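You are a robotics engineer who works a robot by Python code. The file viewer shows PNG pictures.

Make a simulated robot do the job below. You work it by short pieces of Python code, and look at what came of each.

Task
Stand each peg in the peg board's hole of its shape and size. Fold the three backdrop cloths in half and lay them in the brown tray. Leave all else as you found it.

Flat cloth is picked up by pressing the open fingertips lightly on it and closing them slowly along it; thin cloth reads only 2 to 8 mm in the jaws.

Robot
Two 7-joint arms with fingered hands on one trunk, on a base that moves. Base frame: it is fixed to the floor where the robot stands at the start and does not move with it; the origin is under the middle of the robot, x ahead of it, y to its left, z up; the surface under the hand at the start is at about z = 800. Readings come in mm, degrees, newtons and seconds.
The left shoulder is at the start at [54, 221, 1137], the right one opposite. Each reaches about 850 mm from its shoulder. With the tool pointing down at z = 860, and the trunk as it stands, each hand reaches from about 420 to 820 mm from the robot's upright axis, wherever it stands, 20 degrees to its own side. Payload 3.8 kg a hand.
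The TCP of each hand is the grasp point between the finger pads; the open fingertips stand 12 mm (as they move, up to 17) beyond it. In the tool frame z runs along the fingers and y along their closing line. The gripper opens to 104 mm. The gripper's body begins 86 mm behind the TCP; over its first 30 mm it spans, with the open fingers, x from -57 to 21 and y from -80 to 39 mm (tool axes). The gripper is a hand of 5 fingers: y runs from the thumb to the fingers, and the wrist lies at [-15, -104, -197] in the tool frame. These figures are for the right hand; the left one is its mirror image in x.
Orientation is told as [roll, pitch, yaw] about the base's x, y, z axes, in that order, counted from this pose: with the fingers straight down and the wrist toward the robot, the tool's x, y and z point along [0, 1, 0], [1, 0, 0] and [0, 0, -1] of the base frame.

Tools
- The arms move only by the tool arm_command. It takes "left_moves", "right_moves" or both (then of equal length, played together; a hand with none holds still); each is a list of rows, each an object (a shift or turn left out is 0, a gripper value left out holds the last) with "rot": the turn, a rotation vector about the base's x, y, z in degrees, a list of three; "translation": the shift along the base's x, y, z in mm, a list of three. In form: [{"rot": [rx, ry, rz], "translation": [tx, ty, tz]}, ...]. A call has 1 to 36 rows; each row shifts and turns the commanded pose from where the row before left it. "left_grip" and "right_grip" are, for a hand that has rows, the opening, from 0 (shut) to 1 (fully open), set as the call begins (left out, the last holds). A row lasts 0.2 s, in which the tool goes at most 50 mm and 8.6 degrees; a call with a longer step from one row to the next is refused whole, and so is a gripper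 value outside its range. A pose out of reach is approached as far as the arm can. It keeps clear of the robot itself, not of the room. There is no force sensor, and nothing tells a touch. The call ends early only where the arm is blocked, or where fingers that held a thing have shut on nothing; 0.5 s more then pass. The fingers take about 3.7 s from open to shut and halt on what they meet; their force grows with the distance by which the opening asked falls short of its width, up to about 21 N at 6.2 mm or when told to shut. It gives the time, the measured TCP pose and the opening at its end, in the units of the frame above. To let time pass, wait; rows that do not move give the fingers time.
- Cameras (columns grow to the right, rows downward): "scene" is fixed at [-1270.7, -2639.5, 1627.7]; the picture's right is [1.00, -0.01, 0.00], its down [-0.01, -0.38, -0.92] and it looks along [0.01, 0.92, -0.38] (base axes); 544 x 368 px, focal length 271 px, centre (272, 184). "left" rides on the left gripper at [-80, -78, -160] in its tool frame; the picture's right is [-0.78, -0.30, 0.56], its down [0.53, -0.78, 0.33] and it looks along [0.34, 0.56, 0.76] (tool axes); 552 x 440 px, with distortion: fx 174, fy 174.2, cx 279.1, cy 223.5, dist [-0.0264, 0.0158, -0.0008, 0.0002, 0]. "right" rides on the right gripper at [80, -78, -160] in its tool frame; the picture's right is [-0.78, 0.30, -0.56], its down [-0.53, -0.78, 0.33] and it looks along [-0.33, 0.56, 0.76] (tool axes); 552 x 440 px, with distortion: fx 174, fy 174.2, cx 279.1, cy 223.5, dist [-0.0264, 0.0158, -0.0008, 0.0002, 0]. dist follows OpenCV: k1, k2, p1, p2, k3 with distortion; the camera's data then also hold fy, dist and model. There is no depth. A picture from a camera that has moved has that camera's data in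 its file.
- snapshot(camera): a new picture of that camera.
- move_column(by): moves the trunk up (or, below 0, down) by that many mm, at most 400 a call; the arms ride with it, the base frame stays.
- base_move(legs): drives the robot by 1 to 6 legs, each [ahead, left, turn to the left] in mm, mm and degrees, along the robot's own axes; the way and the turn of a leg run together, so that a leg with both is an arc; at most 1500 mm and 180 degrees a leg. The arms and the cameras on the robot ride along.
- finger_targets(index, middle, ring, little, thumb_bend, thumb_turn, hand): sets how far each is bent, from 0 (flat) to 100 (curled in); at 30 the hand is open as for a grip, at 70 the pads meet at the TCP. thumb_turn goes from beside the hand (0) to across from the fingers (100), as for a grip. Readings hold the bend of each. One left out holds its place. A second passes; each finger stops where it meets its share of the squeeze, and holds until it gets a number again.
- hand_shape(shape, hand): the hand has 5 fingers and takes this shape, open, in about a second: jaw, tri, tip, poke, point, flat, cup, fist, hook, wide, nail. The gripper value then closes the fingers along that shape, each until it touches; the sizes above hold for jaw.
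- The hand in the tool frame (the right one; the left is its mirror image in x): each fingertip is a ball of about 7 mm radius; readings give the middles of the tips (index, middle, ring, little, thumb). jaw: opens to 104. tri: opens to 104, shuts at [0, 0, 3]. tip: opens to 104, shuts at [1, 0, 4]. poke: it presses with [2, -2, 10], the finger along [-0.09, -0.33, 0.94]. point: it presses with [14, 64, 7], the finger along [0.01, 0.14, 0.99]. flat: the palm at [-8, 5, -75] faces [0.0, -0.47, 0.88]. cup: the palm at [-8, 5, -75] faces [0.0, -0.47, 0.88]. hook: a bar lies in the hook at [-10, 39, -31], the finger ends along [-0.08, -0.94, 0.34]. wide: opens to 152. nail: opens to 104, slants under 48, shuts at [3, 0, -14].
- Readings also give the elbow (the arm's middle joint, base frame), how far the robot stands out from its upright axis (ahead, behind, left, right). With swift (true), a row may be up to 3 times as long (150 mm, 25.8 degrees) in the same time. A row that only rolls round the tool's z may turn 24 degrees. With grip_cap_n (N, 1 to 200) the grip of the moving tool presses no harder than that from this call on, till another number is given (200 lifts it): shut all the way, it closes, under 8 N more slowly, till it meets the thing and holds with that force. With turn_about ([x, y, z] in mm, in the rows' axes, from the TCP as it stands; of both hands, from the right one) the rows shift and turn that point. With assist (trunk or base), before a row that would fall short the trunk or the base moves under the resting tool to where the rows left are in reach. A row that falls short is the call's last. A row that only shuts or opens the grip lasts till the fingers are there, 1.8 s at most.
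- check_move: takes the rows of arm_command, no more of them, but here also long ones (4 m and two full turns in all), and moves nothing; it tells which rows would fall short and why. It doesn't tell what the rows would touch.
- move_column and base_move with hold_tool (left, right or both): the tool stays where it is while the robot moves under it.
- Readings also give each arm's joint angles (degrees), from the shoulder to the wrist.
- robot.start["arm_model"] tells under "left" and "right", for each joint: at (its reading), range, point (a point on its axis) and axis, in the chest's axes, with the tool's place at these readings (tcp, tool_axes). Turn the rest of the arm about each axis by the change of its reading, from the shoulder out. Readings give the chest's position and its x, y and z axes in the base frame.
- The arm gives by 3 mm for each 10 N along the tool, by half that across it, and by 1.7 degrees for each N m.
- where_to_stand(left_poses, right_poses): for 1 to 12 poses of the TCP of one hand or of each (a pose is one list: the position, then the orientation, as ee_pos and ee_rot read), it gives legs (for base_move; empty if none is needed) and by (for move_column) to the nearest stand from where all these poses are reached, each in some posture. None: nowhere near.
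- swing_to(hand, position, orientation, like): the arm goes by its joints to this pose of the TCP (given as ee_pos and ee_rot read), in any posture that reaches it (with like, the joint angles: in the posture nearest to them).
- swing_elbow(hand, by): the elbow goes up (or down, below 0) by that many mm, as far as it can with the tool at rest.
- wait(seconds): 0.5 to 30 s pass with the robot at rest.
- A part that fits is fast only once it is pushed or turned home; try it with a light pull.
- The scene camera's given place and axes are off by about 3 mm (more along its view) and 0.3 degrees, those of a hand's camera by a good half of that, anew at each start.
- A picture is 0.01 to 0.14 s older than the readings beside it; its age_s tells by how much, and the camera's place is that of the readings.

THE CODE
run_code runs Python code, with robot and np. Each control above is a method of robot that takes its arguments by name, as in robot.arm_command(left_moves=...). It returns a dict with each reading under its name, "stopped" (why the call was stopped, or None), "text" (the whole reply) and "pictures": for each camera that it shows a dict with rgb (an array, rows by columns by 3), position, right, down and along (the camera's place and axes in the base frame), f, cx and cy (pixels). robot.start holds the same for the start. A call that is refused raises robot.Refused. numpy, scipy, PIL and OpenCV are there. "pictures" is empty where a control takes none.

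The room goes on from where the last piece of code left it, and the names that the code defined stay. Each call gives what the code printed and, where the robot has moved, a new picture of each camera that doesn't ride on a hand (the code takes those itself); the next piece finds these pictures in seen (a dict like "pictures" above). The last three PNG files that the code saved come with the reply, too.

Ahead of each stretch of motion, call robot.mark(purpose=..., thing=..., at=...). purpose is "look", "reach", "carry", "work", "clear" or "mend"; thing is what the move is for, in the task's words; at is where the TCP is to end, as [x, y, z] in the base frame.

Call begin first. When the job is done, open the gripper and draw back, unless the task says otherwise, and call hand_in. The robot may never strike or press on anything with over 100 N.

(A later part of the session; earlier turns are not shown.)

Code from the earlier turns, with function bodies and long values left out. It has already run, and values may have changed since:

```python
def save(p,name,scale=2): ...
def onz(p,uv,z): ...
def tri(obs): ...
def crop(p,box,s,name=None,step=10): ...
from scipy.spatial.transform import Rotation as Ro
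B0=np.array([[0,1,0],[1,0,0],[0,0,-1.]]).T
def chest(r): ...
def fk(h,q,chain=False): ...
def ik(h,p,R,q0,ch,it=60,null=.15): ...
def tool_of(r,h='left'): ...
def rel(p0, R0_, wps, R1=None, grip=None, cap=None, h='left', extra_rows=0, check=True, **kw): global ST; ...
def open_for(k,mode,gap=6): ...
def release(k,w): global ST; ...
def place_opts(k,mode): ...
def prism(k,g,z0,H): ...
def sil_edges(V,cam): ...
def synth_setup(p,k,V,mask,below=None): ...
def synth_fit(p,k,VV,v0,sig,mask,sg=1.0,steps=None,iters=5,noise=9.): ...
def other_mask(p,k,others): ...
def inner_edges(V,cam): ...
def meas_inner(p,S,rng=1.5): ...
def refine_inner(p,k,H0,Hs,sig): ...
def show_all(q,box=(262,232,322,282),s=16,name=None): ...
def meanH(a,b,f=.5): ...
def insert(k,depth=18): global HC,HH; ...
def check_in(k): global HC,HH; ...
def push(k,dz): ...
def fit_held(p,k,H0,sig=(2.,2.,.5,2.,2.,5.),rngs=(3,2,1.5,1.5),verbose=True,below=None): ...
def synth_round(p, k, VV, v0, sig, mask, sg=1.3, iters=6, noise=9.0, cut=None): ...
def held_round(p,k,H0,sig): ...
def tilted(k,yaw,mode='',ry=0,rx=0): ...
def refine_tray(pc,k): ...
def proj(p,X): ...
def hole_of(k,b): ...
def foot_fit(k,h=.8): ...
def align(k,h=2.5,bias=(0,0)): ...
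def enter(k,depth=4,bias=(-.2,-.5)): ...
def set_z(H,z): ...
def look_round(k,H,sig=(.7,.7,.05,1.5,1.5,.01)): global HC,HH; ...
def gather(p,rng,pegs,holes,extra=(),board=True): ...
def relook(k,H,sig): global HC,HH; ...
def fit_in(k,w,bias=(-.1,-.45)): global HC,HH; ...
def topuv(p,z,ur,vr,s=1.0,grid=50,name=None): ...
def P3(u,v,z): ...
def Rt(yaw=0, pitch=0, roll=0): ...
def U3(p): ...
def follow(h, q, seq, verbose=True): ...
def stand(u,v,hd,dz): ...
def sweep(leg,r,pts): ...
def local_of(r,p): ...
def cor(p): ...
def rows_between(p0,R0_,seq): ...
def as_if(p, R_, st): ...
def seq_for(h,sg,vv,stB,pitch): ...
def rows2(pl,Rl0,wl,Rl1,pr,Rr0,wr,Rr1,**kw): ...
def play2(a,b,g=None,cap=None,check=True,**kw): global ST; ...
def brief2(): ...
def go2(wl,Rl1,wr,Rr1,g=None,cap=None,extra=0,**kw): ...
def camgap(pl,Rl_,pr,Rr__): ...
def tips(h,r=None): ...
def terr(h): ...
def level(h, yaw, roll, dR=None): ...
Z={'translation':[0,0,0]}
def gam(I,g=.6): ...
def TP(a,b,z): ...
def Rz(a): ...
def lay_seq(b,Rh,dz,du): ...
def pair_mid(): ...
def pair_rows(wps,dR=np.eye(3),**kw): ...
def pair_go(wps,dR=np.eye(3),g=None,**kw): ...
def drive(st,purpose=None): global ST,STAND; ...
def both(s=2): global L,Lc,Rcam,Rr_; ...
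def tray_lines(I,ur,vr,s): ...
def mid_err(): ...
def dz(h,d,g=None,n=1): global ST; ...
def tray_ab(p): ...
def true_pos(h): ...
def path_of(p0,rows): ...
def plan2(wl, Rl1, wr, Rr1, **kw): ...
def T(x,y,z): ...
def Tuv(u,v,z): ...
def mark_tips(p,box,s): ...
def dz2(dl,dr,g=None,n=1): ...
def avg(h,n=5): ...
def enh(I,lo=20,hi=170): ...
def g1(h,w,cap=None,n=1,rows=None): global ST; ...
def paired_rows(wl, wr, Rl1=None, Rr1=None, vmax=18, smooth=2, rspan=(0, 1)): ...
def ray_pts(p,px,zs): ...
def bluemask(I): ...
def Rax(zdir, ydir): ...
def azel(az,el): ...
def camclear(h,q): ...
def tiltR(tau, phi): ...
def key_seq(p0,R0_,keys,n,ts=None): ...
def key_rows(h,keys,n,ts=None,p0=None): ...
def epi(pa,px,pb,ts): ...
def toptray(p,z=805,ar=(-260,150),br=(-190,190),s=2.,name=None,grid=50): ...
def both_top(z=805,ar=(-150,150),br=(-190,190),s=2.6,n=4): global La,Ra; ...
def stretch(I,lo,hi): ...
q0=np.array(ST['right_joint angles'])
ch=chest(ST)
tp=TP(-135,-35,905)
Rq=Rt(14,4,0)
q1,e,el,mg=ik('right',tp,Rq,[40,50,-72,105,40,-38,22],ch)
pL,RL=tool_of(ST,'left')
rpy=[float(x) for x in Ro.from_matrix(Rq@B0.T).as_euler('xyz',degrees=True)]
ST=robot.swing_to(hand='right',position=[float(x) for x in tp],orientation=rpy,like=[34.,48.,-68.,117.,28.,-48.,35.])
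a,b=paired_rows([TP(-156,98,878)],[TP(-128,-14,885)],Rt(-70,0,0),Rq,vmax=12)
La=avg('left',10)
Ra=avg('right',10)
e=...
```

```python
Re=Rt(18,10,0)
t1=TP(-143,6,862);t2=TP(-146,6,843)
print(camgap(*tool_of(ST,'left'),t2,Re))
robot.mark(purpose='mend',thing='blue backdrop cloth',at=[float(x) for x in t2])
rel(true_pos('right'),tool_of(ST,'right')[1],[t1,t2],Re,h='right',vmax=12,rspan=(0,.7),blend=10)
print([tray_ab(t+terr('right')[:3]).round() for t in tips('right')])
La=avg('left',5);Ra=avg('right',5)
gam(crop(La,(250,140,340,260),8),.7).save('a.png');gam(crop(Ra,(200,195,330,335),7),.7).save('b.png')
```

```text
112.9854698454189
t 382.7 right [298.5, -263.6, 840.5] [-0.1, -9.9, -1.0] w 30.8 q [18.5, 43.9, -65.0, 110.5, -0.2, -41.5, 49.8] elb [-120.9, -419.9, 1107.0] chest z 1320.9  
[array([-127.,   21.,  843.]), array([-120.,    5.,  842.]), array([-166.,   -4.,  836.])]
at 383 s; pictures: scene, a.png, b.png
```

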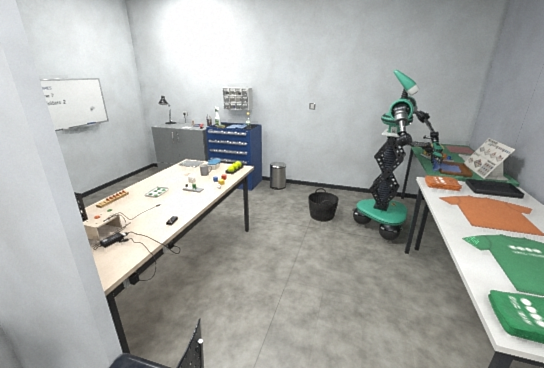

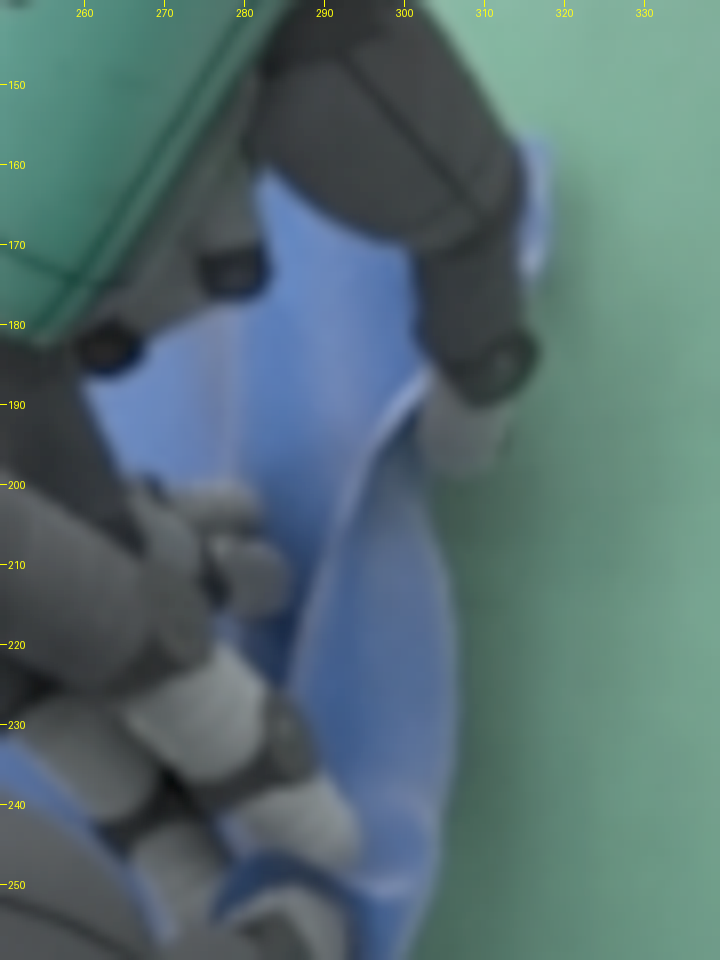

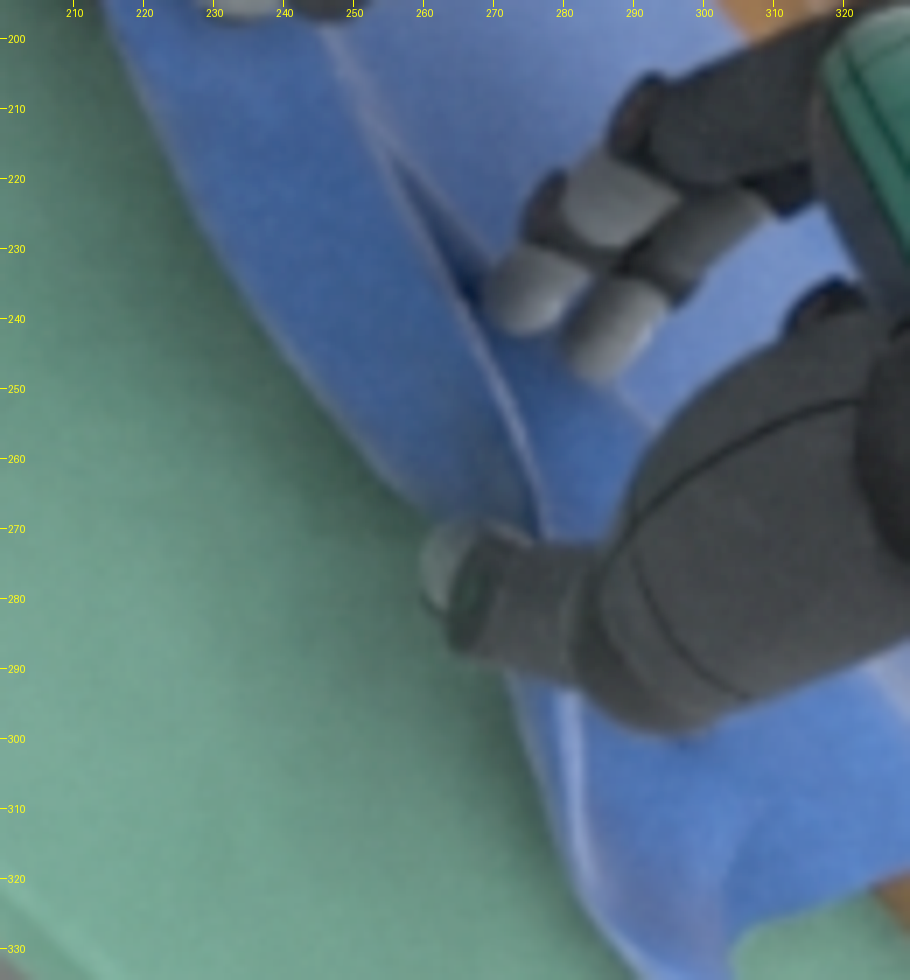

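```python
for px in[(252,211),(259,227),(268,243),(274,257),(278,273),(281.5,296),(283,316)]:print(px,[tray_ab(onz(Ra,np.array(px,float),z)).round().tolist() for z in(820,840,860)])
for px in[(228,228),(248,254),(258,266),(272,292),(283,324)]:print('out',px,[tray_ab(onz(Ra,np.array(px,float),z)).round().tolist() for z in(805,820,840)])
```

```text
(252, 211) [[-103.0, 63.0, 820.0], [-123.0, 61.0, 840.0], [-143.0, 58.0, 860.0]]
(259, 227) [[-113.0, 41.0, 820.0], [-132.0, 41.0, 840.0], [-151.0, 40.0, 860.0]]
(268, 243) [[-119.0, 17.0, 820.0], [-138.0, 20.0, 840.0], [-156.0, 23.0, 860.0]]
(274, 257) [[-127.0, -1.0, 820.0], [-145.0, 4.0, 840.0], [-162.0, 9.0, 860.0]]
(278, 273) [[-140.0, -17.0, 820.0], [-155.0, -11.0, 840.0], [-171.0, -4.0, 860.0]]
(281.5, 296) [[-158.0, -37.0, 820.0], [-171.0, -28.0, 840.0], [-185.0, -19.0, 860.0]]
(283, 316) [[-173.0, -51.0, 820.0], [-185.0, -40.0, 840.0], [-197.0, -29.0, 860.0]]
out (228, 228) [[-140.0, 65.0, 805.0], [-151.0, 63.0, 820.0], [-165.0, 60.0, 840.0]]
out (248, 254) [[-143.0, 24.0, 805.0], [-154.0, 25.0, 820.0], [-168.0, 27.0, 840.0]]
out (258, 266) [[-144.0, 4.0, 805.0], [-155.0, 7.0, 820.0], [-168.0, 11.0, 840.0]]
out (272, 292) [[-154.0, -30.0, 805.0], [-164.0, -25.0, 820.0], [-176.0, -17.0, 840.0]]
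out (283, 324) [[-172.0, -63.0, 805.0], [-180.0, -55.0, 820.0], [-191.0, -44.0, 840.0]]
at 383 s; pictures: none, as the robot has not moved
```

```python
p0=true_pos('right');R0_=tool_of(ST,'right')[1]
rel(p0,R0_,[TP(-151,4,835),TP(-152,2,829)],Rt(10,10,0),grip=13,h='right',vmax=5,blend=4)
rel(true_pos('right'),tool_of(ST,'right')[1],[TP(-157,-15,826),TP(-165,-38,824)],Rt(-8,10,0),h='right',vmax=9,blend=10)
print([tray_ab(t+terr('right')[:3]).round() for t in tips('right')],camgap(*tool_of(ST,'left'),*tool_of(ST,'right')))
La=avg('left',5);Ra=avg('right',5)
gam(crop(La,(250,130,340,250),8),.7).save('a.png');gam(crop(Ra,(200,195,330,335),7),.7).save('b.png')
```

```text
t 384.2 right [292.3, -264.0, 828.0] [0.0, -10.2, -8.2] w 10.1 q [12.9, 41.0, -61.9, 109.6, -8.9, -45.4, 56.7] elb [-130.0, -401.0, 1091.9] chest z 1320.9  
t 386.0 right [263.9, -296.4, 820.4] [-0.2, -9.7, -26.8] w 14.4 q [4.6, 39.3, -56.3, 111.0, -20.0, -56.9, 71.0] elb [-154.2, -379.9, 1082.2] chest z 1322.5  
[array([-149.,  -32.,  821.]), array([-151.,  -49.,  820.]), array([-178.,  -38.,  817.])] 120.18793169171336
at 386 s; pictures: scene, a.png, b.png
```

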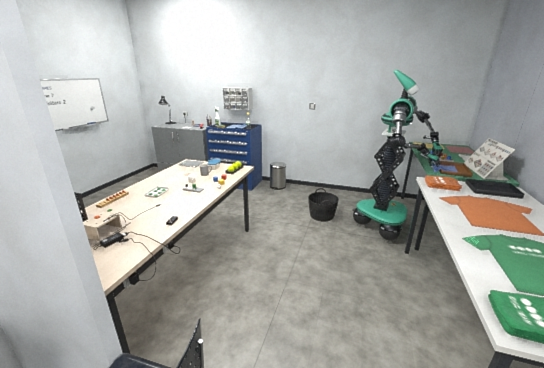

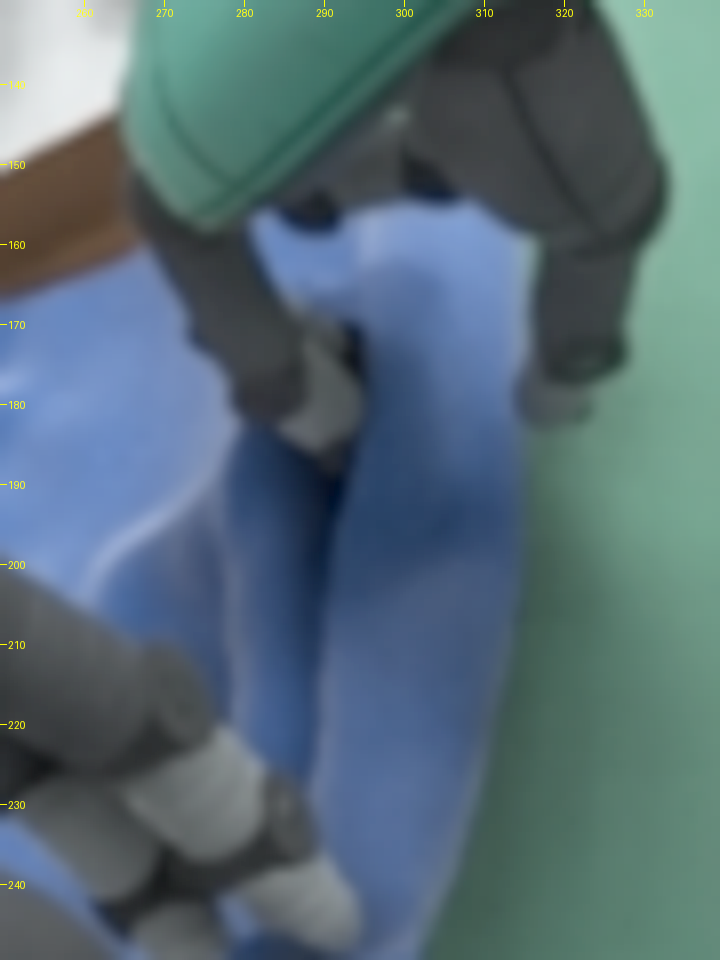

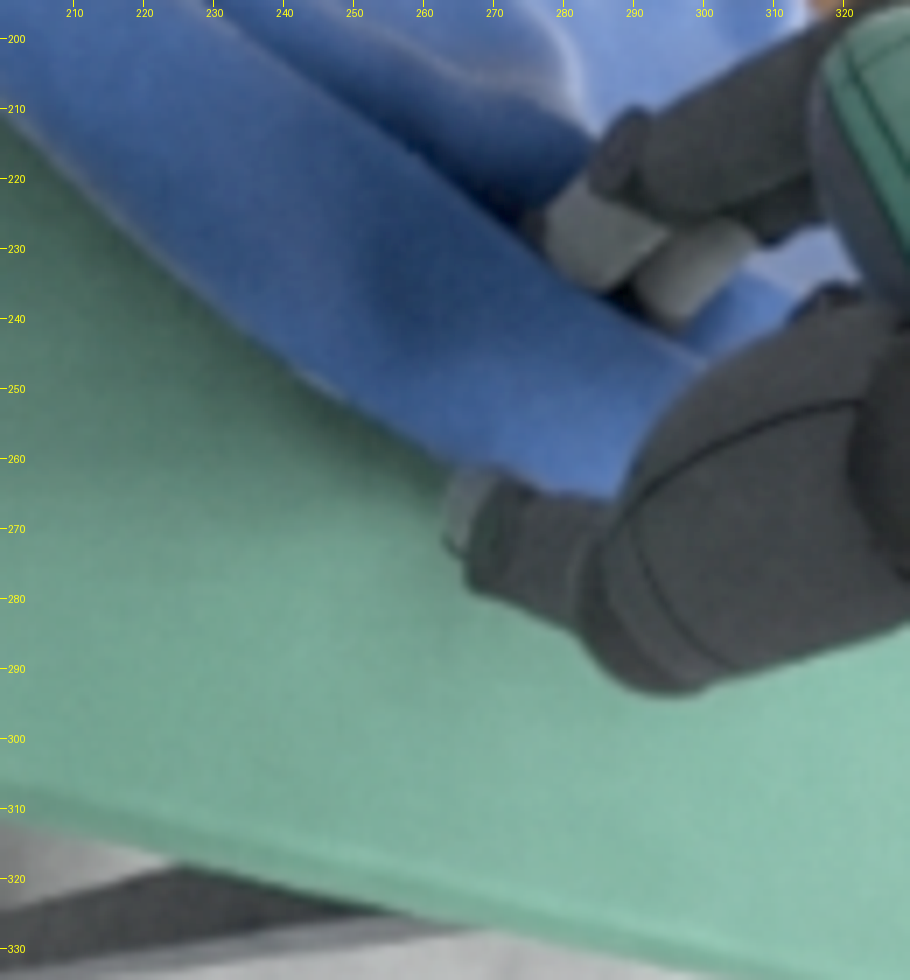

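```python
rel(true_pos('right'),tool_of(ST,'right')[1],[TP(-169,-52,828),TP(-171,-70,830)],Rt(0,8,0),h='right',vmax=8,blend=10)
print([tray_ab(t+terr('right')[:3]).round() for t in tips('right')],np.linalg.norm(true_pos('left')-true_pos('right')))
La=avg('left',5);Ra=avg('right',5)
gam(crop(La,(240,110,350,250),7),.7).save('a.png');gam(crop(Ra,(200,180,350,335),6),.7).save('b.png')
```

```text
t 388.0 right [245.6, -322.3, 828.1] [-0.3, -8.2, -18.8] w 14.4 q [6.1, 49.0, -55.8, 114.4, -10.7, -48.6, 65.3] elb [-170.9, -414.9, 1115.1] chest z 1322.5  
[array([-158.,  -60.,  828.]), array([-157.,  -78.,  828.]), array([-187.,  -70.,  825.])] 174.61481583469129
at 388 s; pictures: scene, a.png, b.png
```

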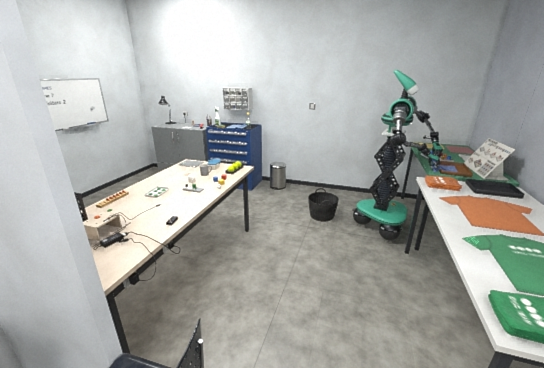

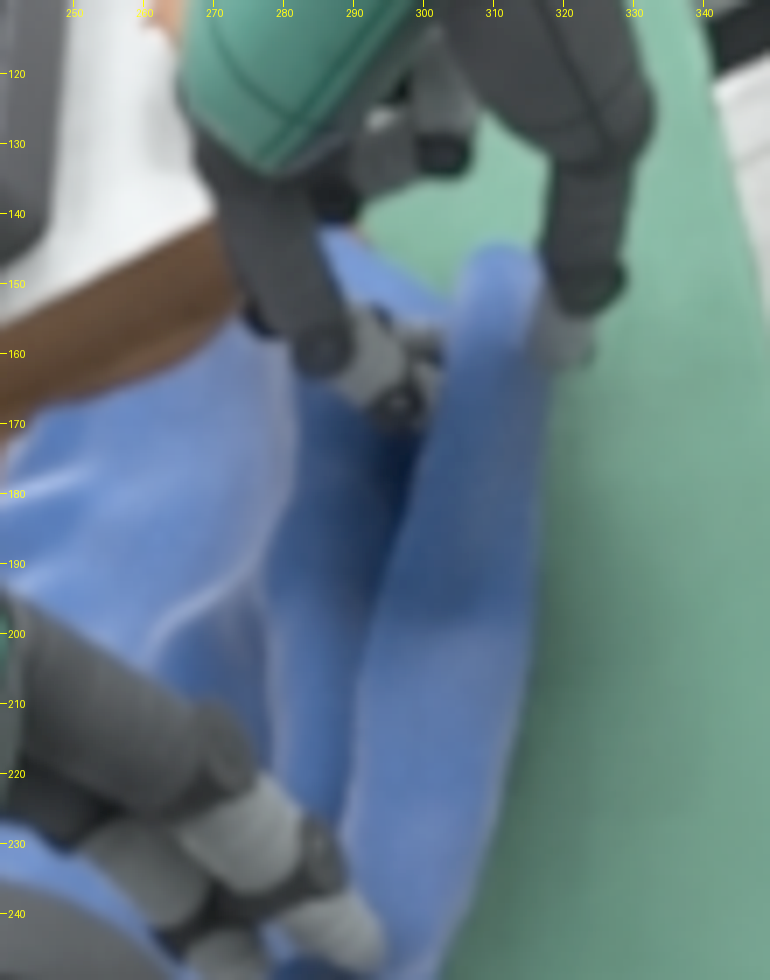

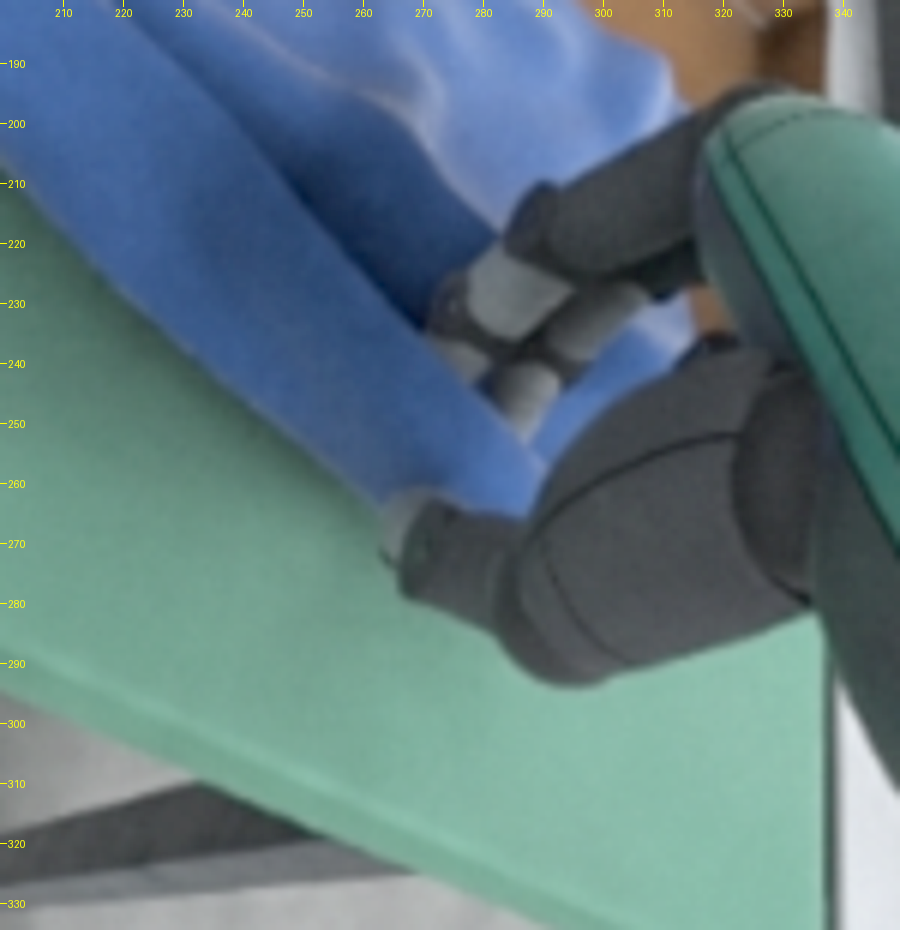

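```python
print([tray_ab(onz(La,np.array((306,146.)),z)).round() for z in(825,835,845)])
robot.mark(purpose='reach',thing='blue backdrop cloth',at=[float(x) for x in TP(-171,-75,824)])
p0=true_pos('right');d=(TP(-171,-75,824)-p0)/2
g1('right',0,cap=10,rows=[T(*d),T(*d),Z,Z,Z,Z])
print([tray_ab(t+terr('right')[:3]).round() for t in tips('right')],np.linalg.norm(true_pos('left')-true_pos('right')))
La=avg('left',5);Ra=avg('right',5)
gam(crop(La,(240,110,350,250),7),.7).save('a.png');gam(crop(Ra,(200,180,350,335),6),.7).save('b.png')
```

```text
[array([-161., -103.,  825.]), array([-165.,  -91.,  835.]), array([-170.,  -80.,  845.])]
right dz -6.6 w 0.0 [70.0, 70.0, 99.0, 99.0, 70.0, 100.0] [[9.9, 2.2, 4.1], [-7.9, 4.0, 5.8], [-0.4, -8.4, 4.0]] None 389.7
[array([-169.,  -65.,  820.]), array([-166.,  -83.,  818.]), array([-179.,  -76.,  818.])] 181.9826921262284
at 390 s; pictures: scene, a.png, b.png
```

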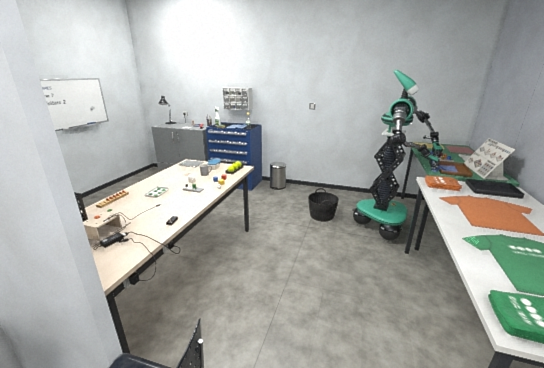

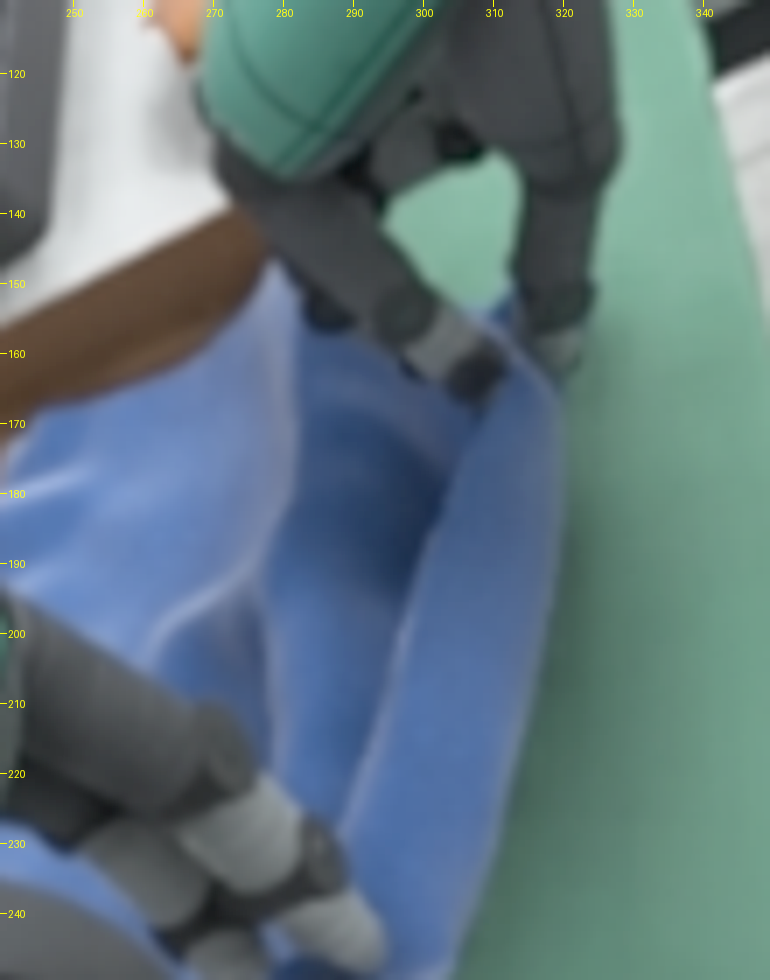

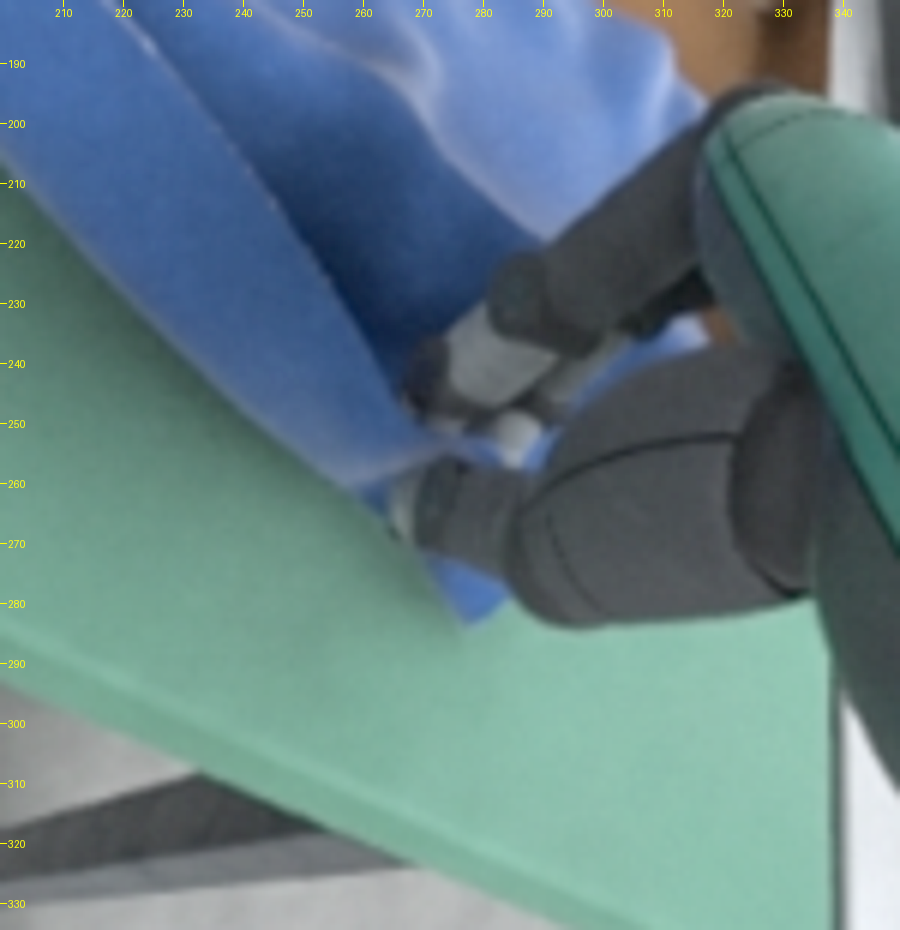

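```python
wl=[TP(-140,96,895),TP(-85,95,925)];wr=[TP(-158,-78,880),TP(-85,-82,955)]
a,b=paired_rows(wl,wr,Rt(-62,0,0),Rt(15,2,0),vmax=16)
robot.mark(purpose='work',thing='blue backdrop cloth',at=[float(x) for x in wr[-1]])
play2(a,b)
both_top(ar=(-170,150),s=2.4);save(Ra,'r.png',2)
```

```text
span [182. 181. 179. 178. 176. 176. 175. 175. 176. 176. 177. 178. 179. 180.]
left uvz [440.6 -65.5 929.7] rpy [0.4, 0.0, -80.9] w 5.1 q [ 62.  45. -89. 107.  52. -42.  20.] elb [ 301.  334. 1212.] bend [70.0, 70.0, 100.0, 100.0, 72.0, 100.0]
right uvz [ 421.8 -244.8  952.8] rpy [0.3, -2.3, -3.8] w 0.0 q [ 34.  54. -56. 115.  37. -54.  32.] elb [  51. -480. 1169.] bend [69.0, 70.0, 100.0, 100.0, 70.0, 100.0]
t 392.7 chest z 1321.6 out [500.0, 380.0, 470.0, 520.0]
at 393 s; pictures: scene, a.png, b.png, r.png
```

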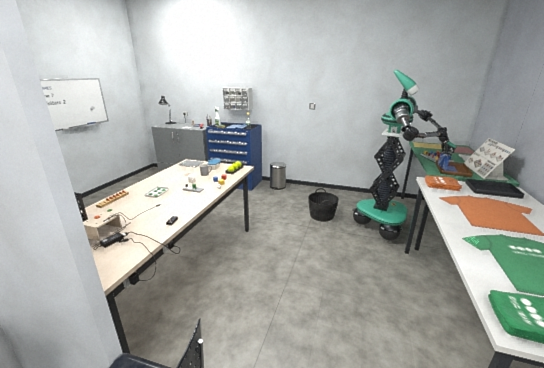

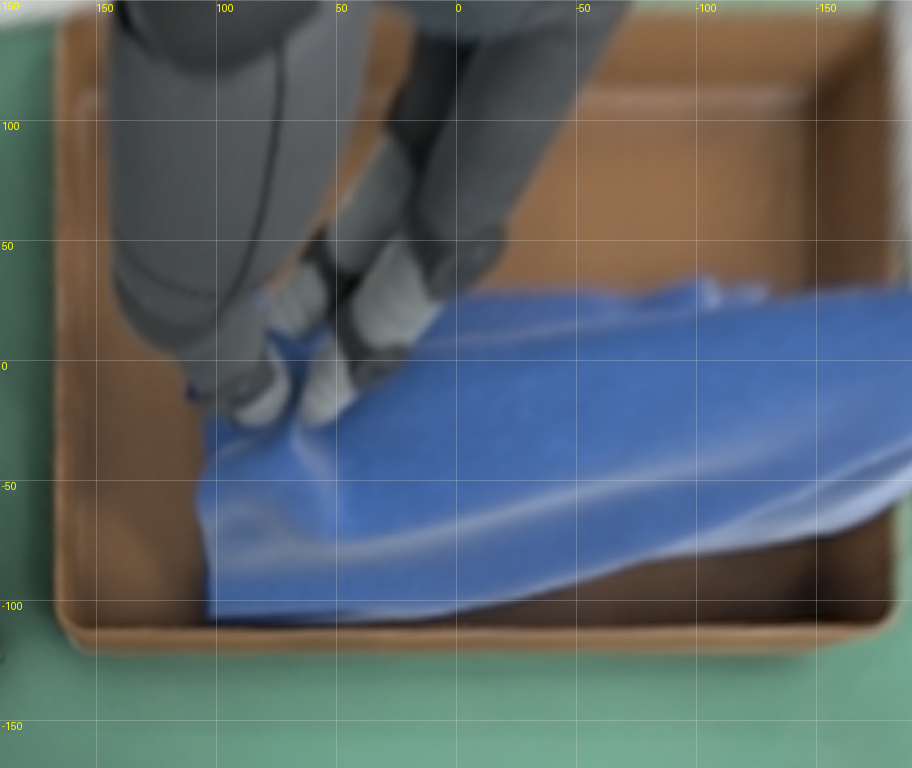

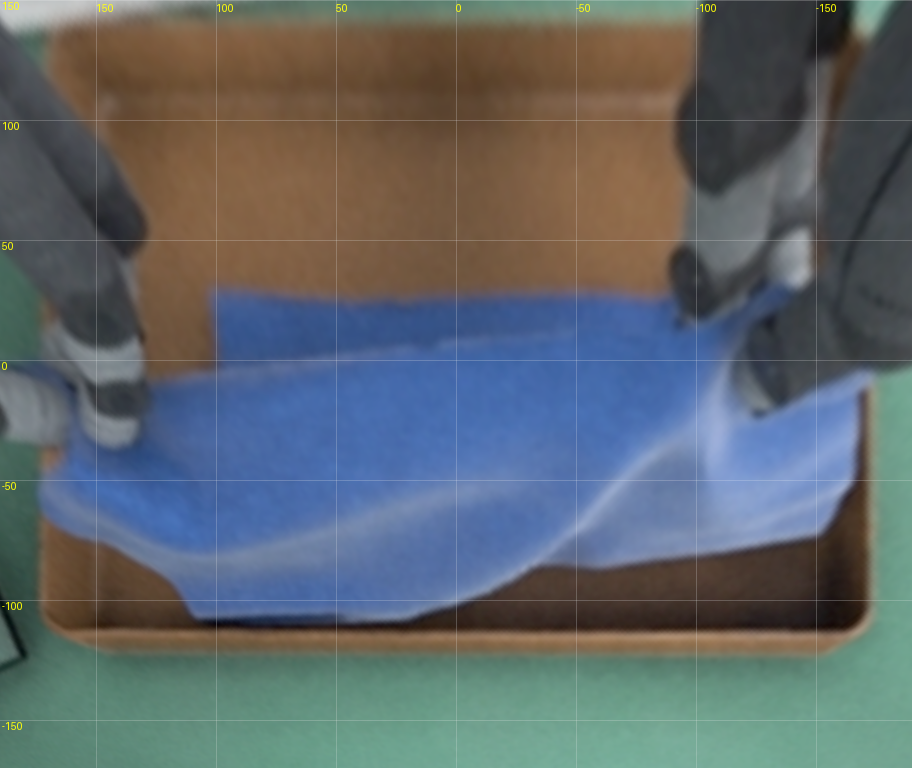

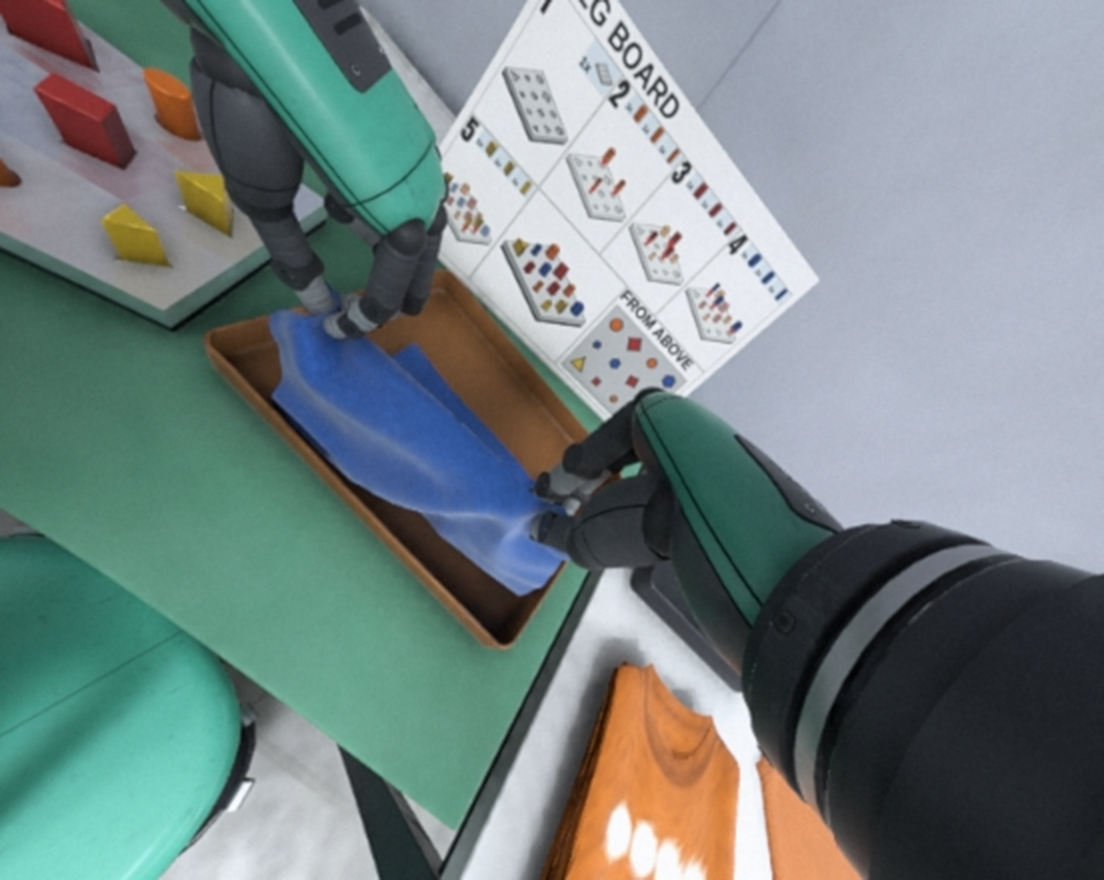

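```python
pth=[(20,1012),(98,1095),(106,1075)]
wl=[TP(a_,95,z) for a_,z in pth];wr=[TP(a_,-86,z+18) for a_,z in pth]
a,b=paired_rows(wl,wr,vmax=24)
robot.mark(purpose='work',thing='blue backdrop cloth',at=[float(x) for x in wl[-1]])
ok=play2(a,b)
pth=[(100,1030),(45,970),(-15,922),(-40,908)]
wl=[TP(a_,95,z) for a_,z in pth];wr=[TP(a_,-86,z+16) for a_,z in pth]
a,b=paired_rows(wl,wr,vmax=20)
robot.mark(purpose='work',thing='blue backdrop cloth',at=[float(x) for x in wl[-1]])
if ok:play2(a,b)
both_top(ar=(-150,150),s=2.4);save(Ra,'r.png',2)
```

```text
span [179. 179. 180. 180. 181. 181. 181. 182. 182. 182. 182. 182. 182. 182.]
left uvz [ 630.5  -78.8 1080.9] rpy [0.4, 0.0, -80.9] w 5.1 q [ 80.  28. -79.  65.  88. -56. -17.] elb [ 354.  245. 1276.] bend [70.0, 70.0, 100.0, 100.0, 72.0, 100.0]
right uvz [ 612.5 -261.9 1090.8] rpy [0.2, -2.0, -4.0] w 0.0 q [ 65.  27. -54.  72.  56. -65.   8.] elb [ 201. -402. 1221.] bend [69.0, 70.0, 100.0, 100.0, 70.0, 100.0]
t 395.9 chest z 1322.1 out [690.0, 380.0, 400.0, 410.0] 
span [181. 181. 181. 181. 182. 182. 182. 182. 182. 182. 182. 182. 182. 182. 182.]
left uvz [482.5 -69.1 916.8] rpy [0.4, 0.0, -80.9] w 5.1 q [ 62.  41. -89.  96.  59. -39.  12.] elb [ 310.  315. 1209.] bend [70.0, 70.0, 100.0, 100.0, 72.0, 100.0]
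right uvz [ 467.  -253.4  921.7] rpy [0.4, -2.2, -3.9] w 0.0 q [ 36.  46. -57. 101.  39. -50.  25.] elb [  78. -457. 1152.] bend [69.0, 70.0, 100.0, 100.0, 70.0, 100.0]
t 399.2 chest z 1322.0 out [540.0, 380.0, 460.0, 490.0]
at 399 s; pictures: scene, a.png, b.png, r.png
```

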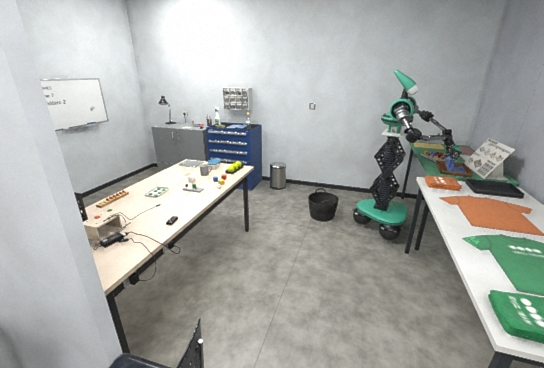

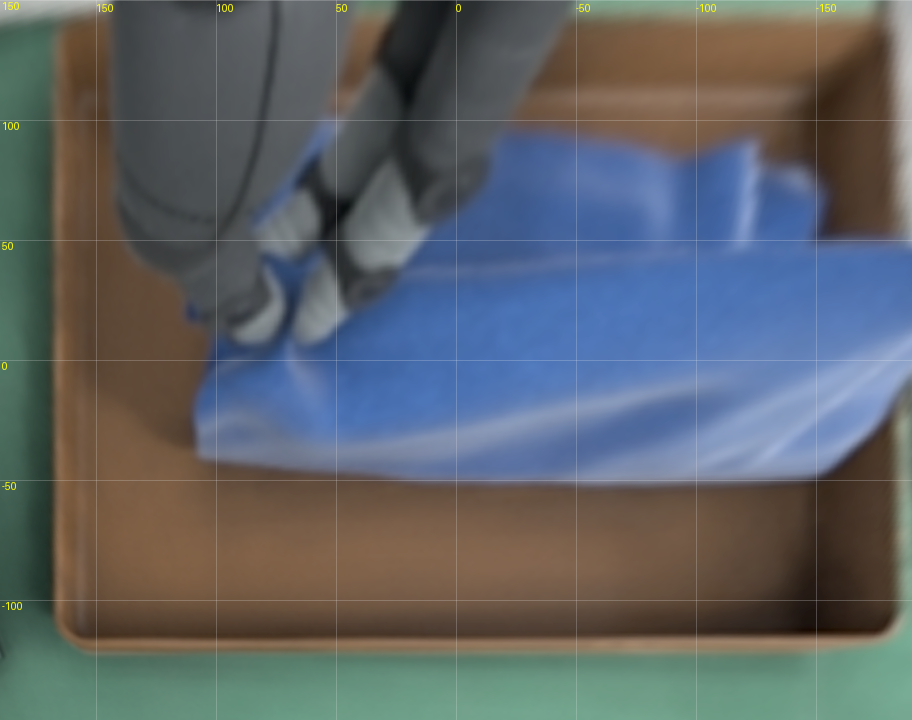

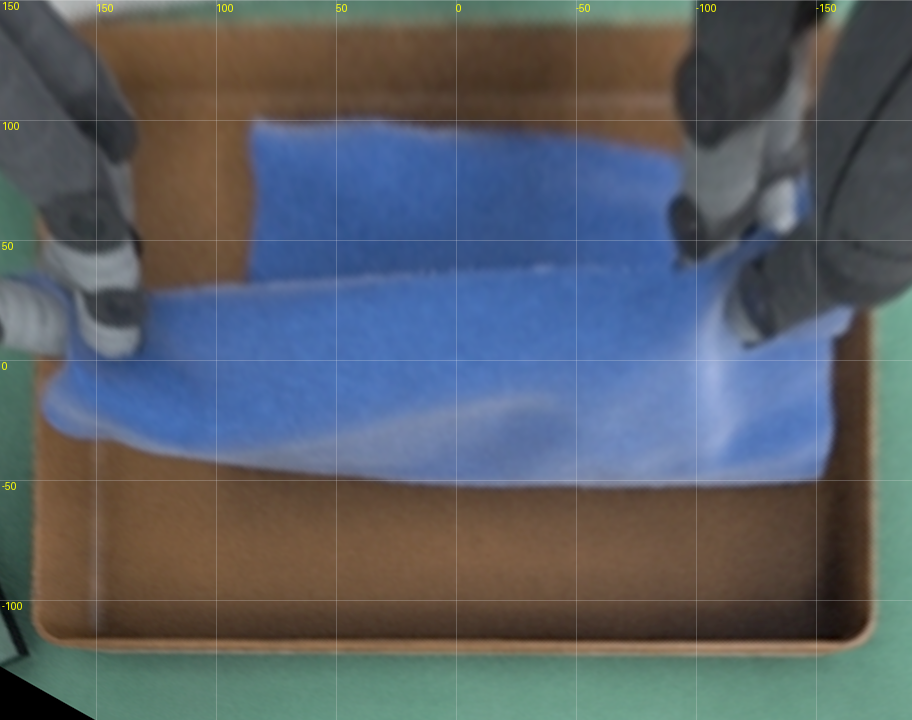

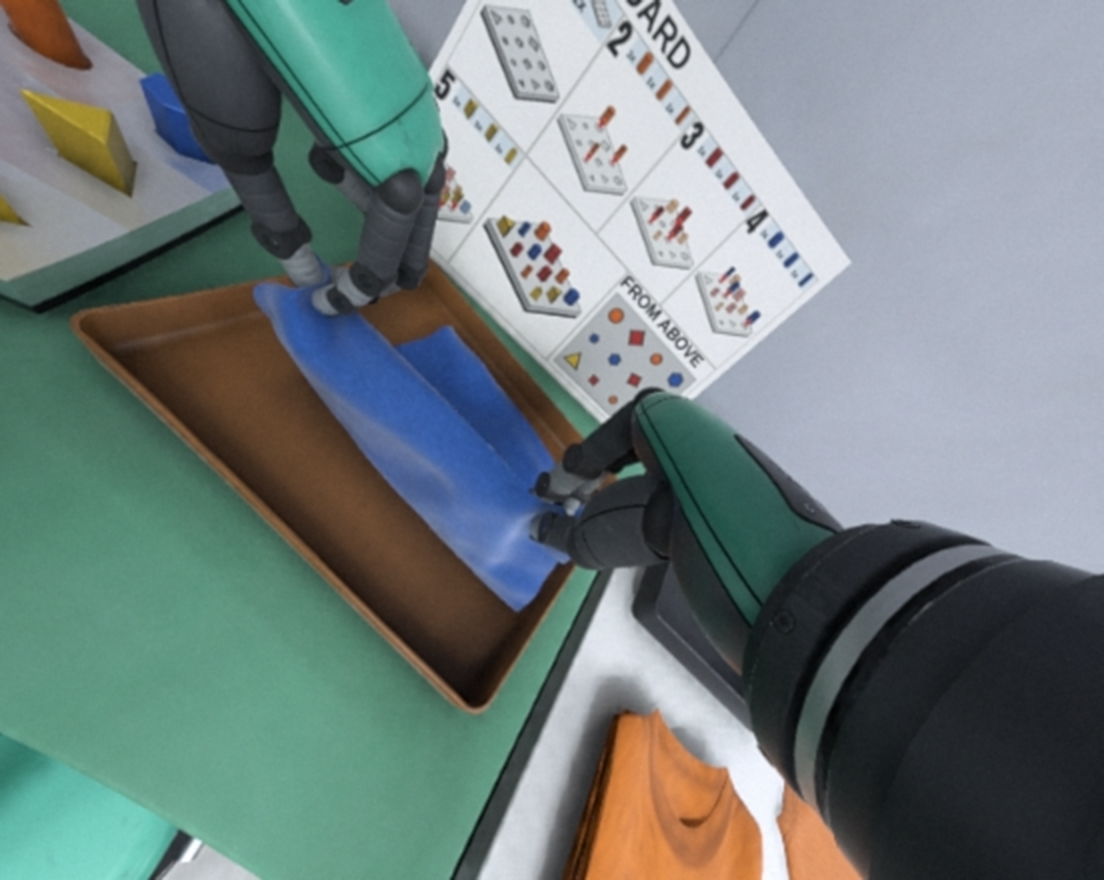

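```python
wl=[TP(5,78,897),TP(45,65,862),TP(55,63,848)];wr=[TP(3,-104,905),TP(42,-117,866),TP(52,-119,850)]
a,b=paired_rows(wl,wr,Rt(-60,0,0),Rt(12,-4,0),vmax=14)
robot.mark(purpose='work',thing='blue backdrop cloth',at=[float(x) for x in wl[-1]])
play2(a,b)
both_top(z=810,ar=(-130,150),s=2.6);save(Ra,'r.png',2)
```

```text
span [182. 182. 182. 182. 182. 182. 182. 182. 182. 182. 182. 182. 182.]
left uvz [ 577.6 -107.1  855. ] rpy [-0.3, -0.1, -78.5] w 5.1 q [ 60.  19. -86.  55.  80. -33. -16.] elb [ 325.  207. 1179.] bend [70.0, 70.0, 100.0, 100.0, 72.0, 100.0]
right uvz [ 556.5 -291.4  847.4] rpy [0.1, 3.9, -6.3] w 0.0 q [ 47.  26. -59.  59.  51. -44.   4.] elb [ 160. -385. 1144.] bend [69.0, 70.0, 100.0, 100.0, 70.0, 100.0]
t 402.3 chest z 1322.3 out [650.0, 380.0, 360.0, 400.0]
at 402 s; pictures: scene, a.png, b.png, r.png
```

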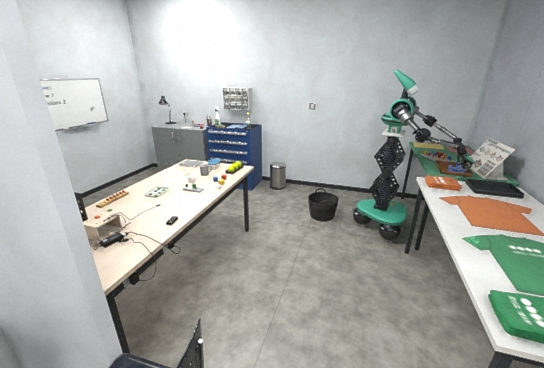

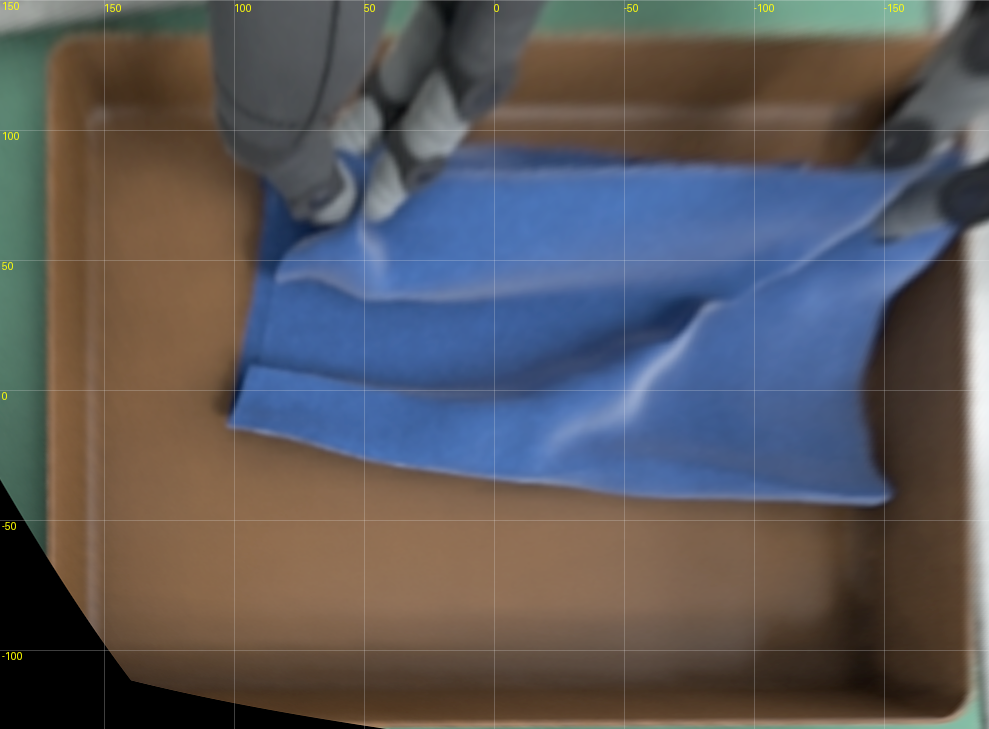

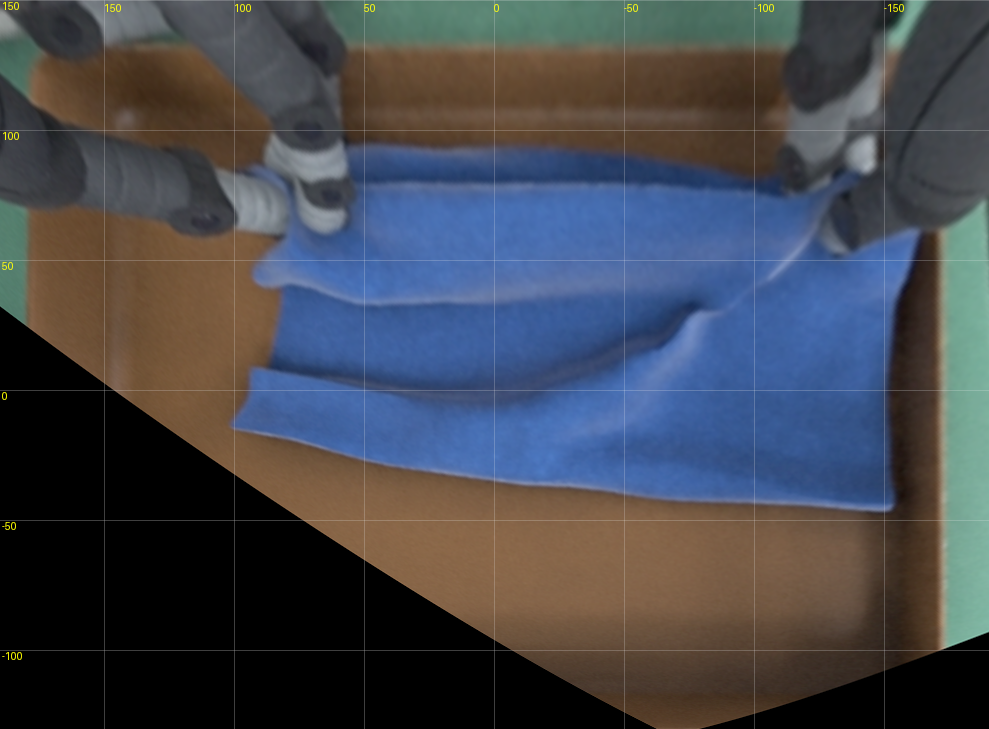

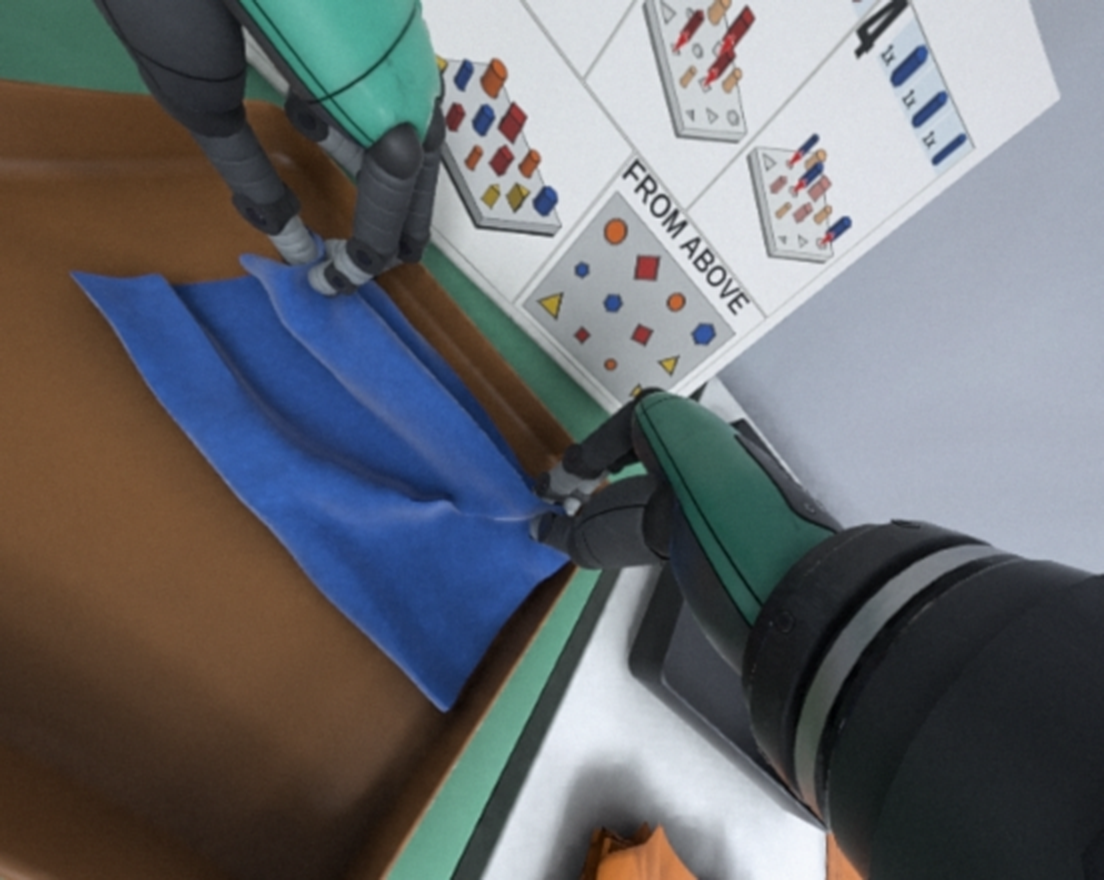

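```python
wl=[TP(5,68,893),TP(-70,80,895),TP(-134,88,866)];wr=[TP(2,-113,898),TP(-70,-101,903),TP(-132,-94,876)]
a,b=paired_rows(wl,wr,Rt(-60,0,0),Rt(12,0,0),vmax=18)
robot.mark(purpose='mend',thing='blue backdrop cloth',at=[float(x) for x in wl[-1]])
play2(a,b)
both_top(z=805,ar=(-170,150),s=2.4);save(Ra,'r.png',2)
```

```text
span [181. 181. 181. 181. 181. 181. 181. 181. 181. 181. 182. 182. 182. 182. 182.]
left uvz [391.2 -69.2 873.8] rpy [-0.1, 0.3, -78.6] w 5.1 q [ 53.  44. -91. 108.  35. -41.  33.] elb [ 285.  332. 1180.] bend [70.0, 70.0, 100.0, 100.0, 72.0, 100.0]
right uvz [ 373.4 -255.1  873.7] rpy [-0.1, 0.1, -7.0] w 0.0 q [ 24.  55. -59. 113.  25. -48.  39.] elb [  17. -479. 1156.] bend [69.0, 70.0, 100.0, 100.0, 70.0, 100.0]
t 405.6 chest z 1322.2 out [450.0, 380.0, 460.0, 520.0]
at 406 s; pictures: scene, a.png, b.png, r.png
```

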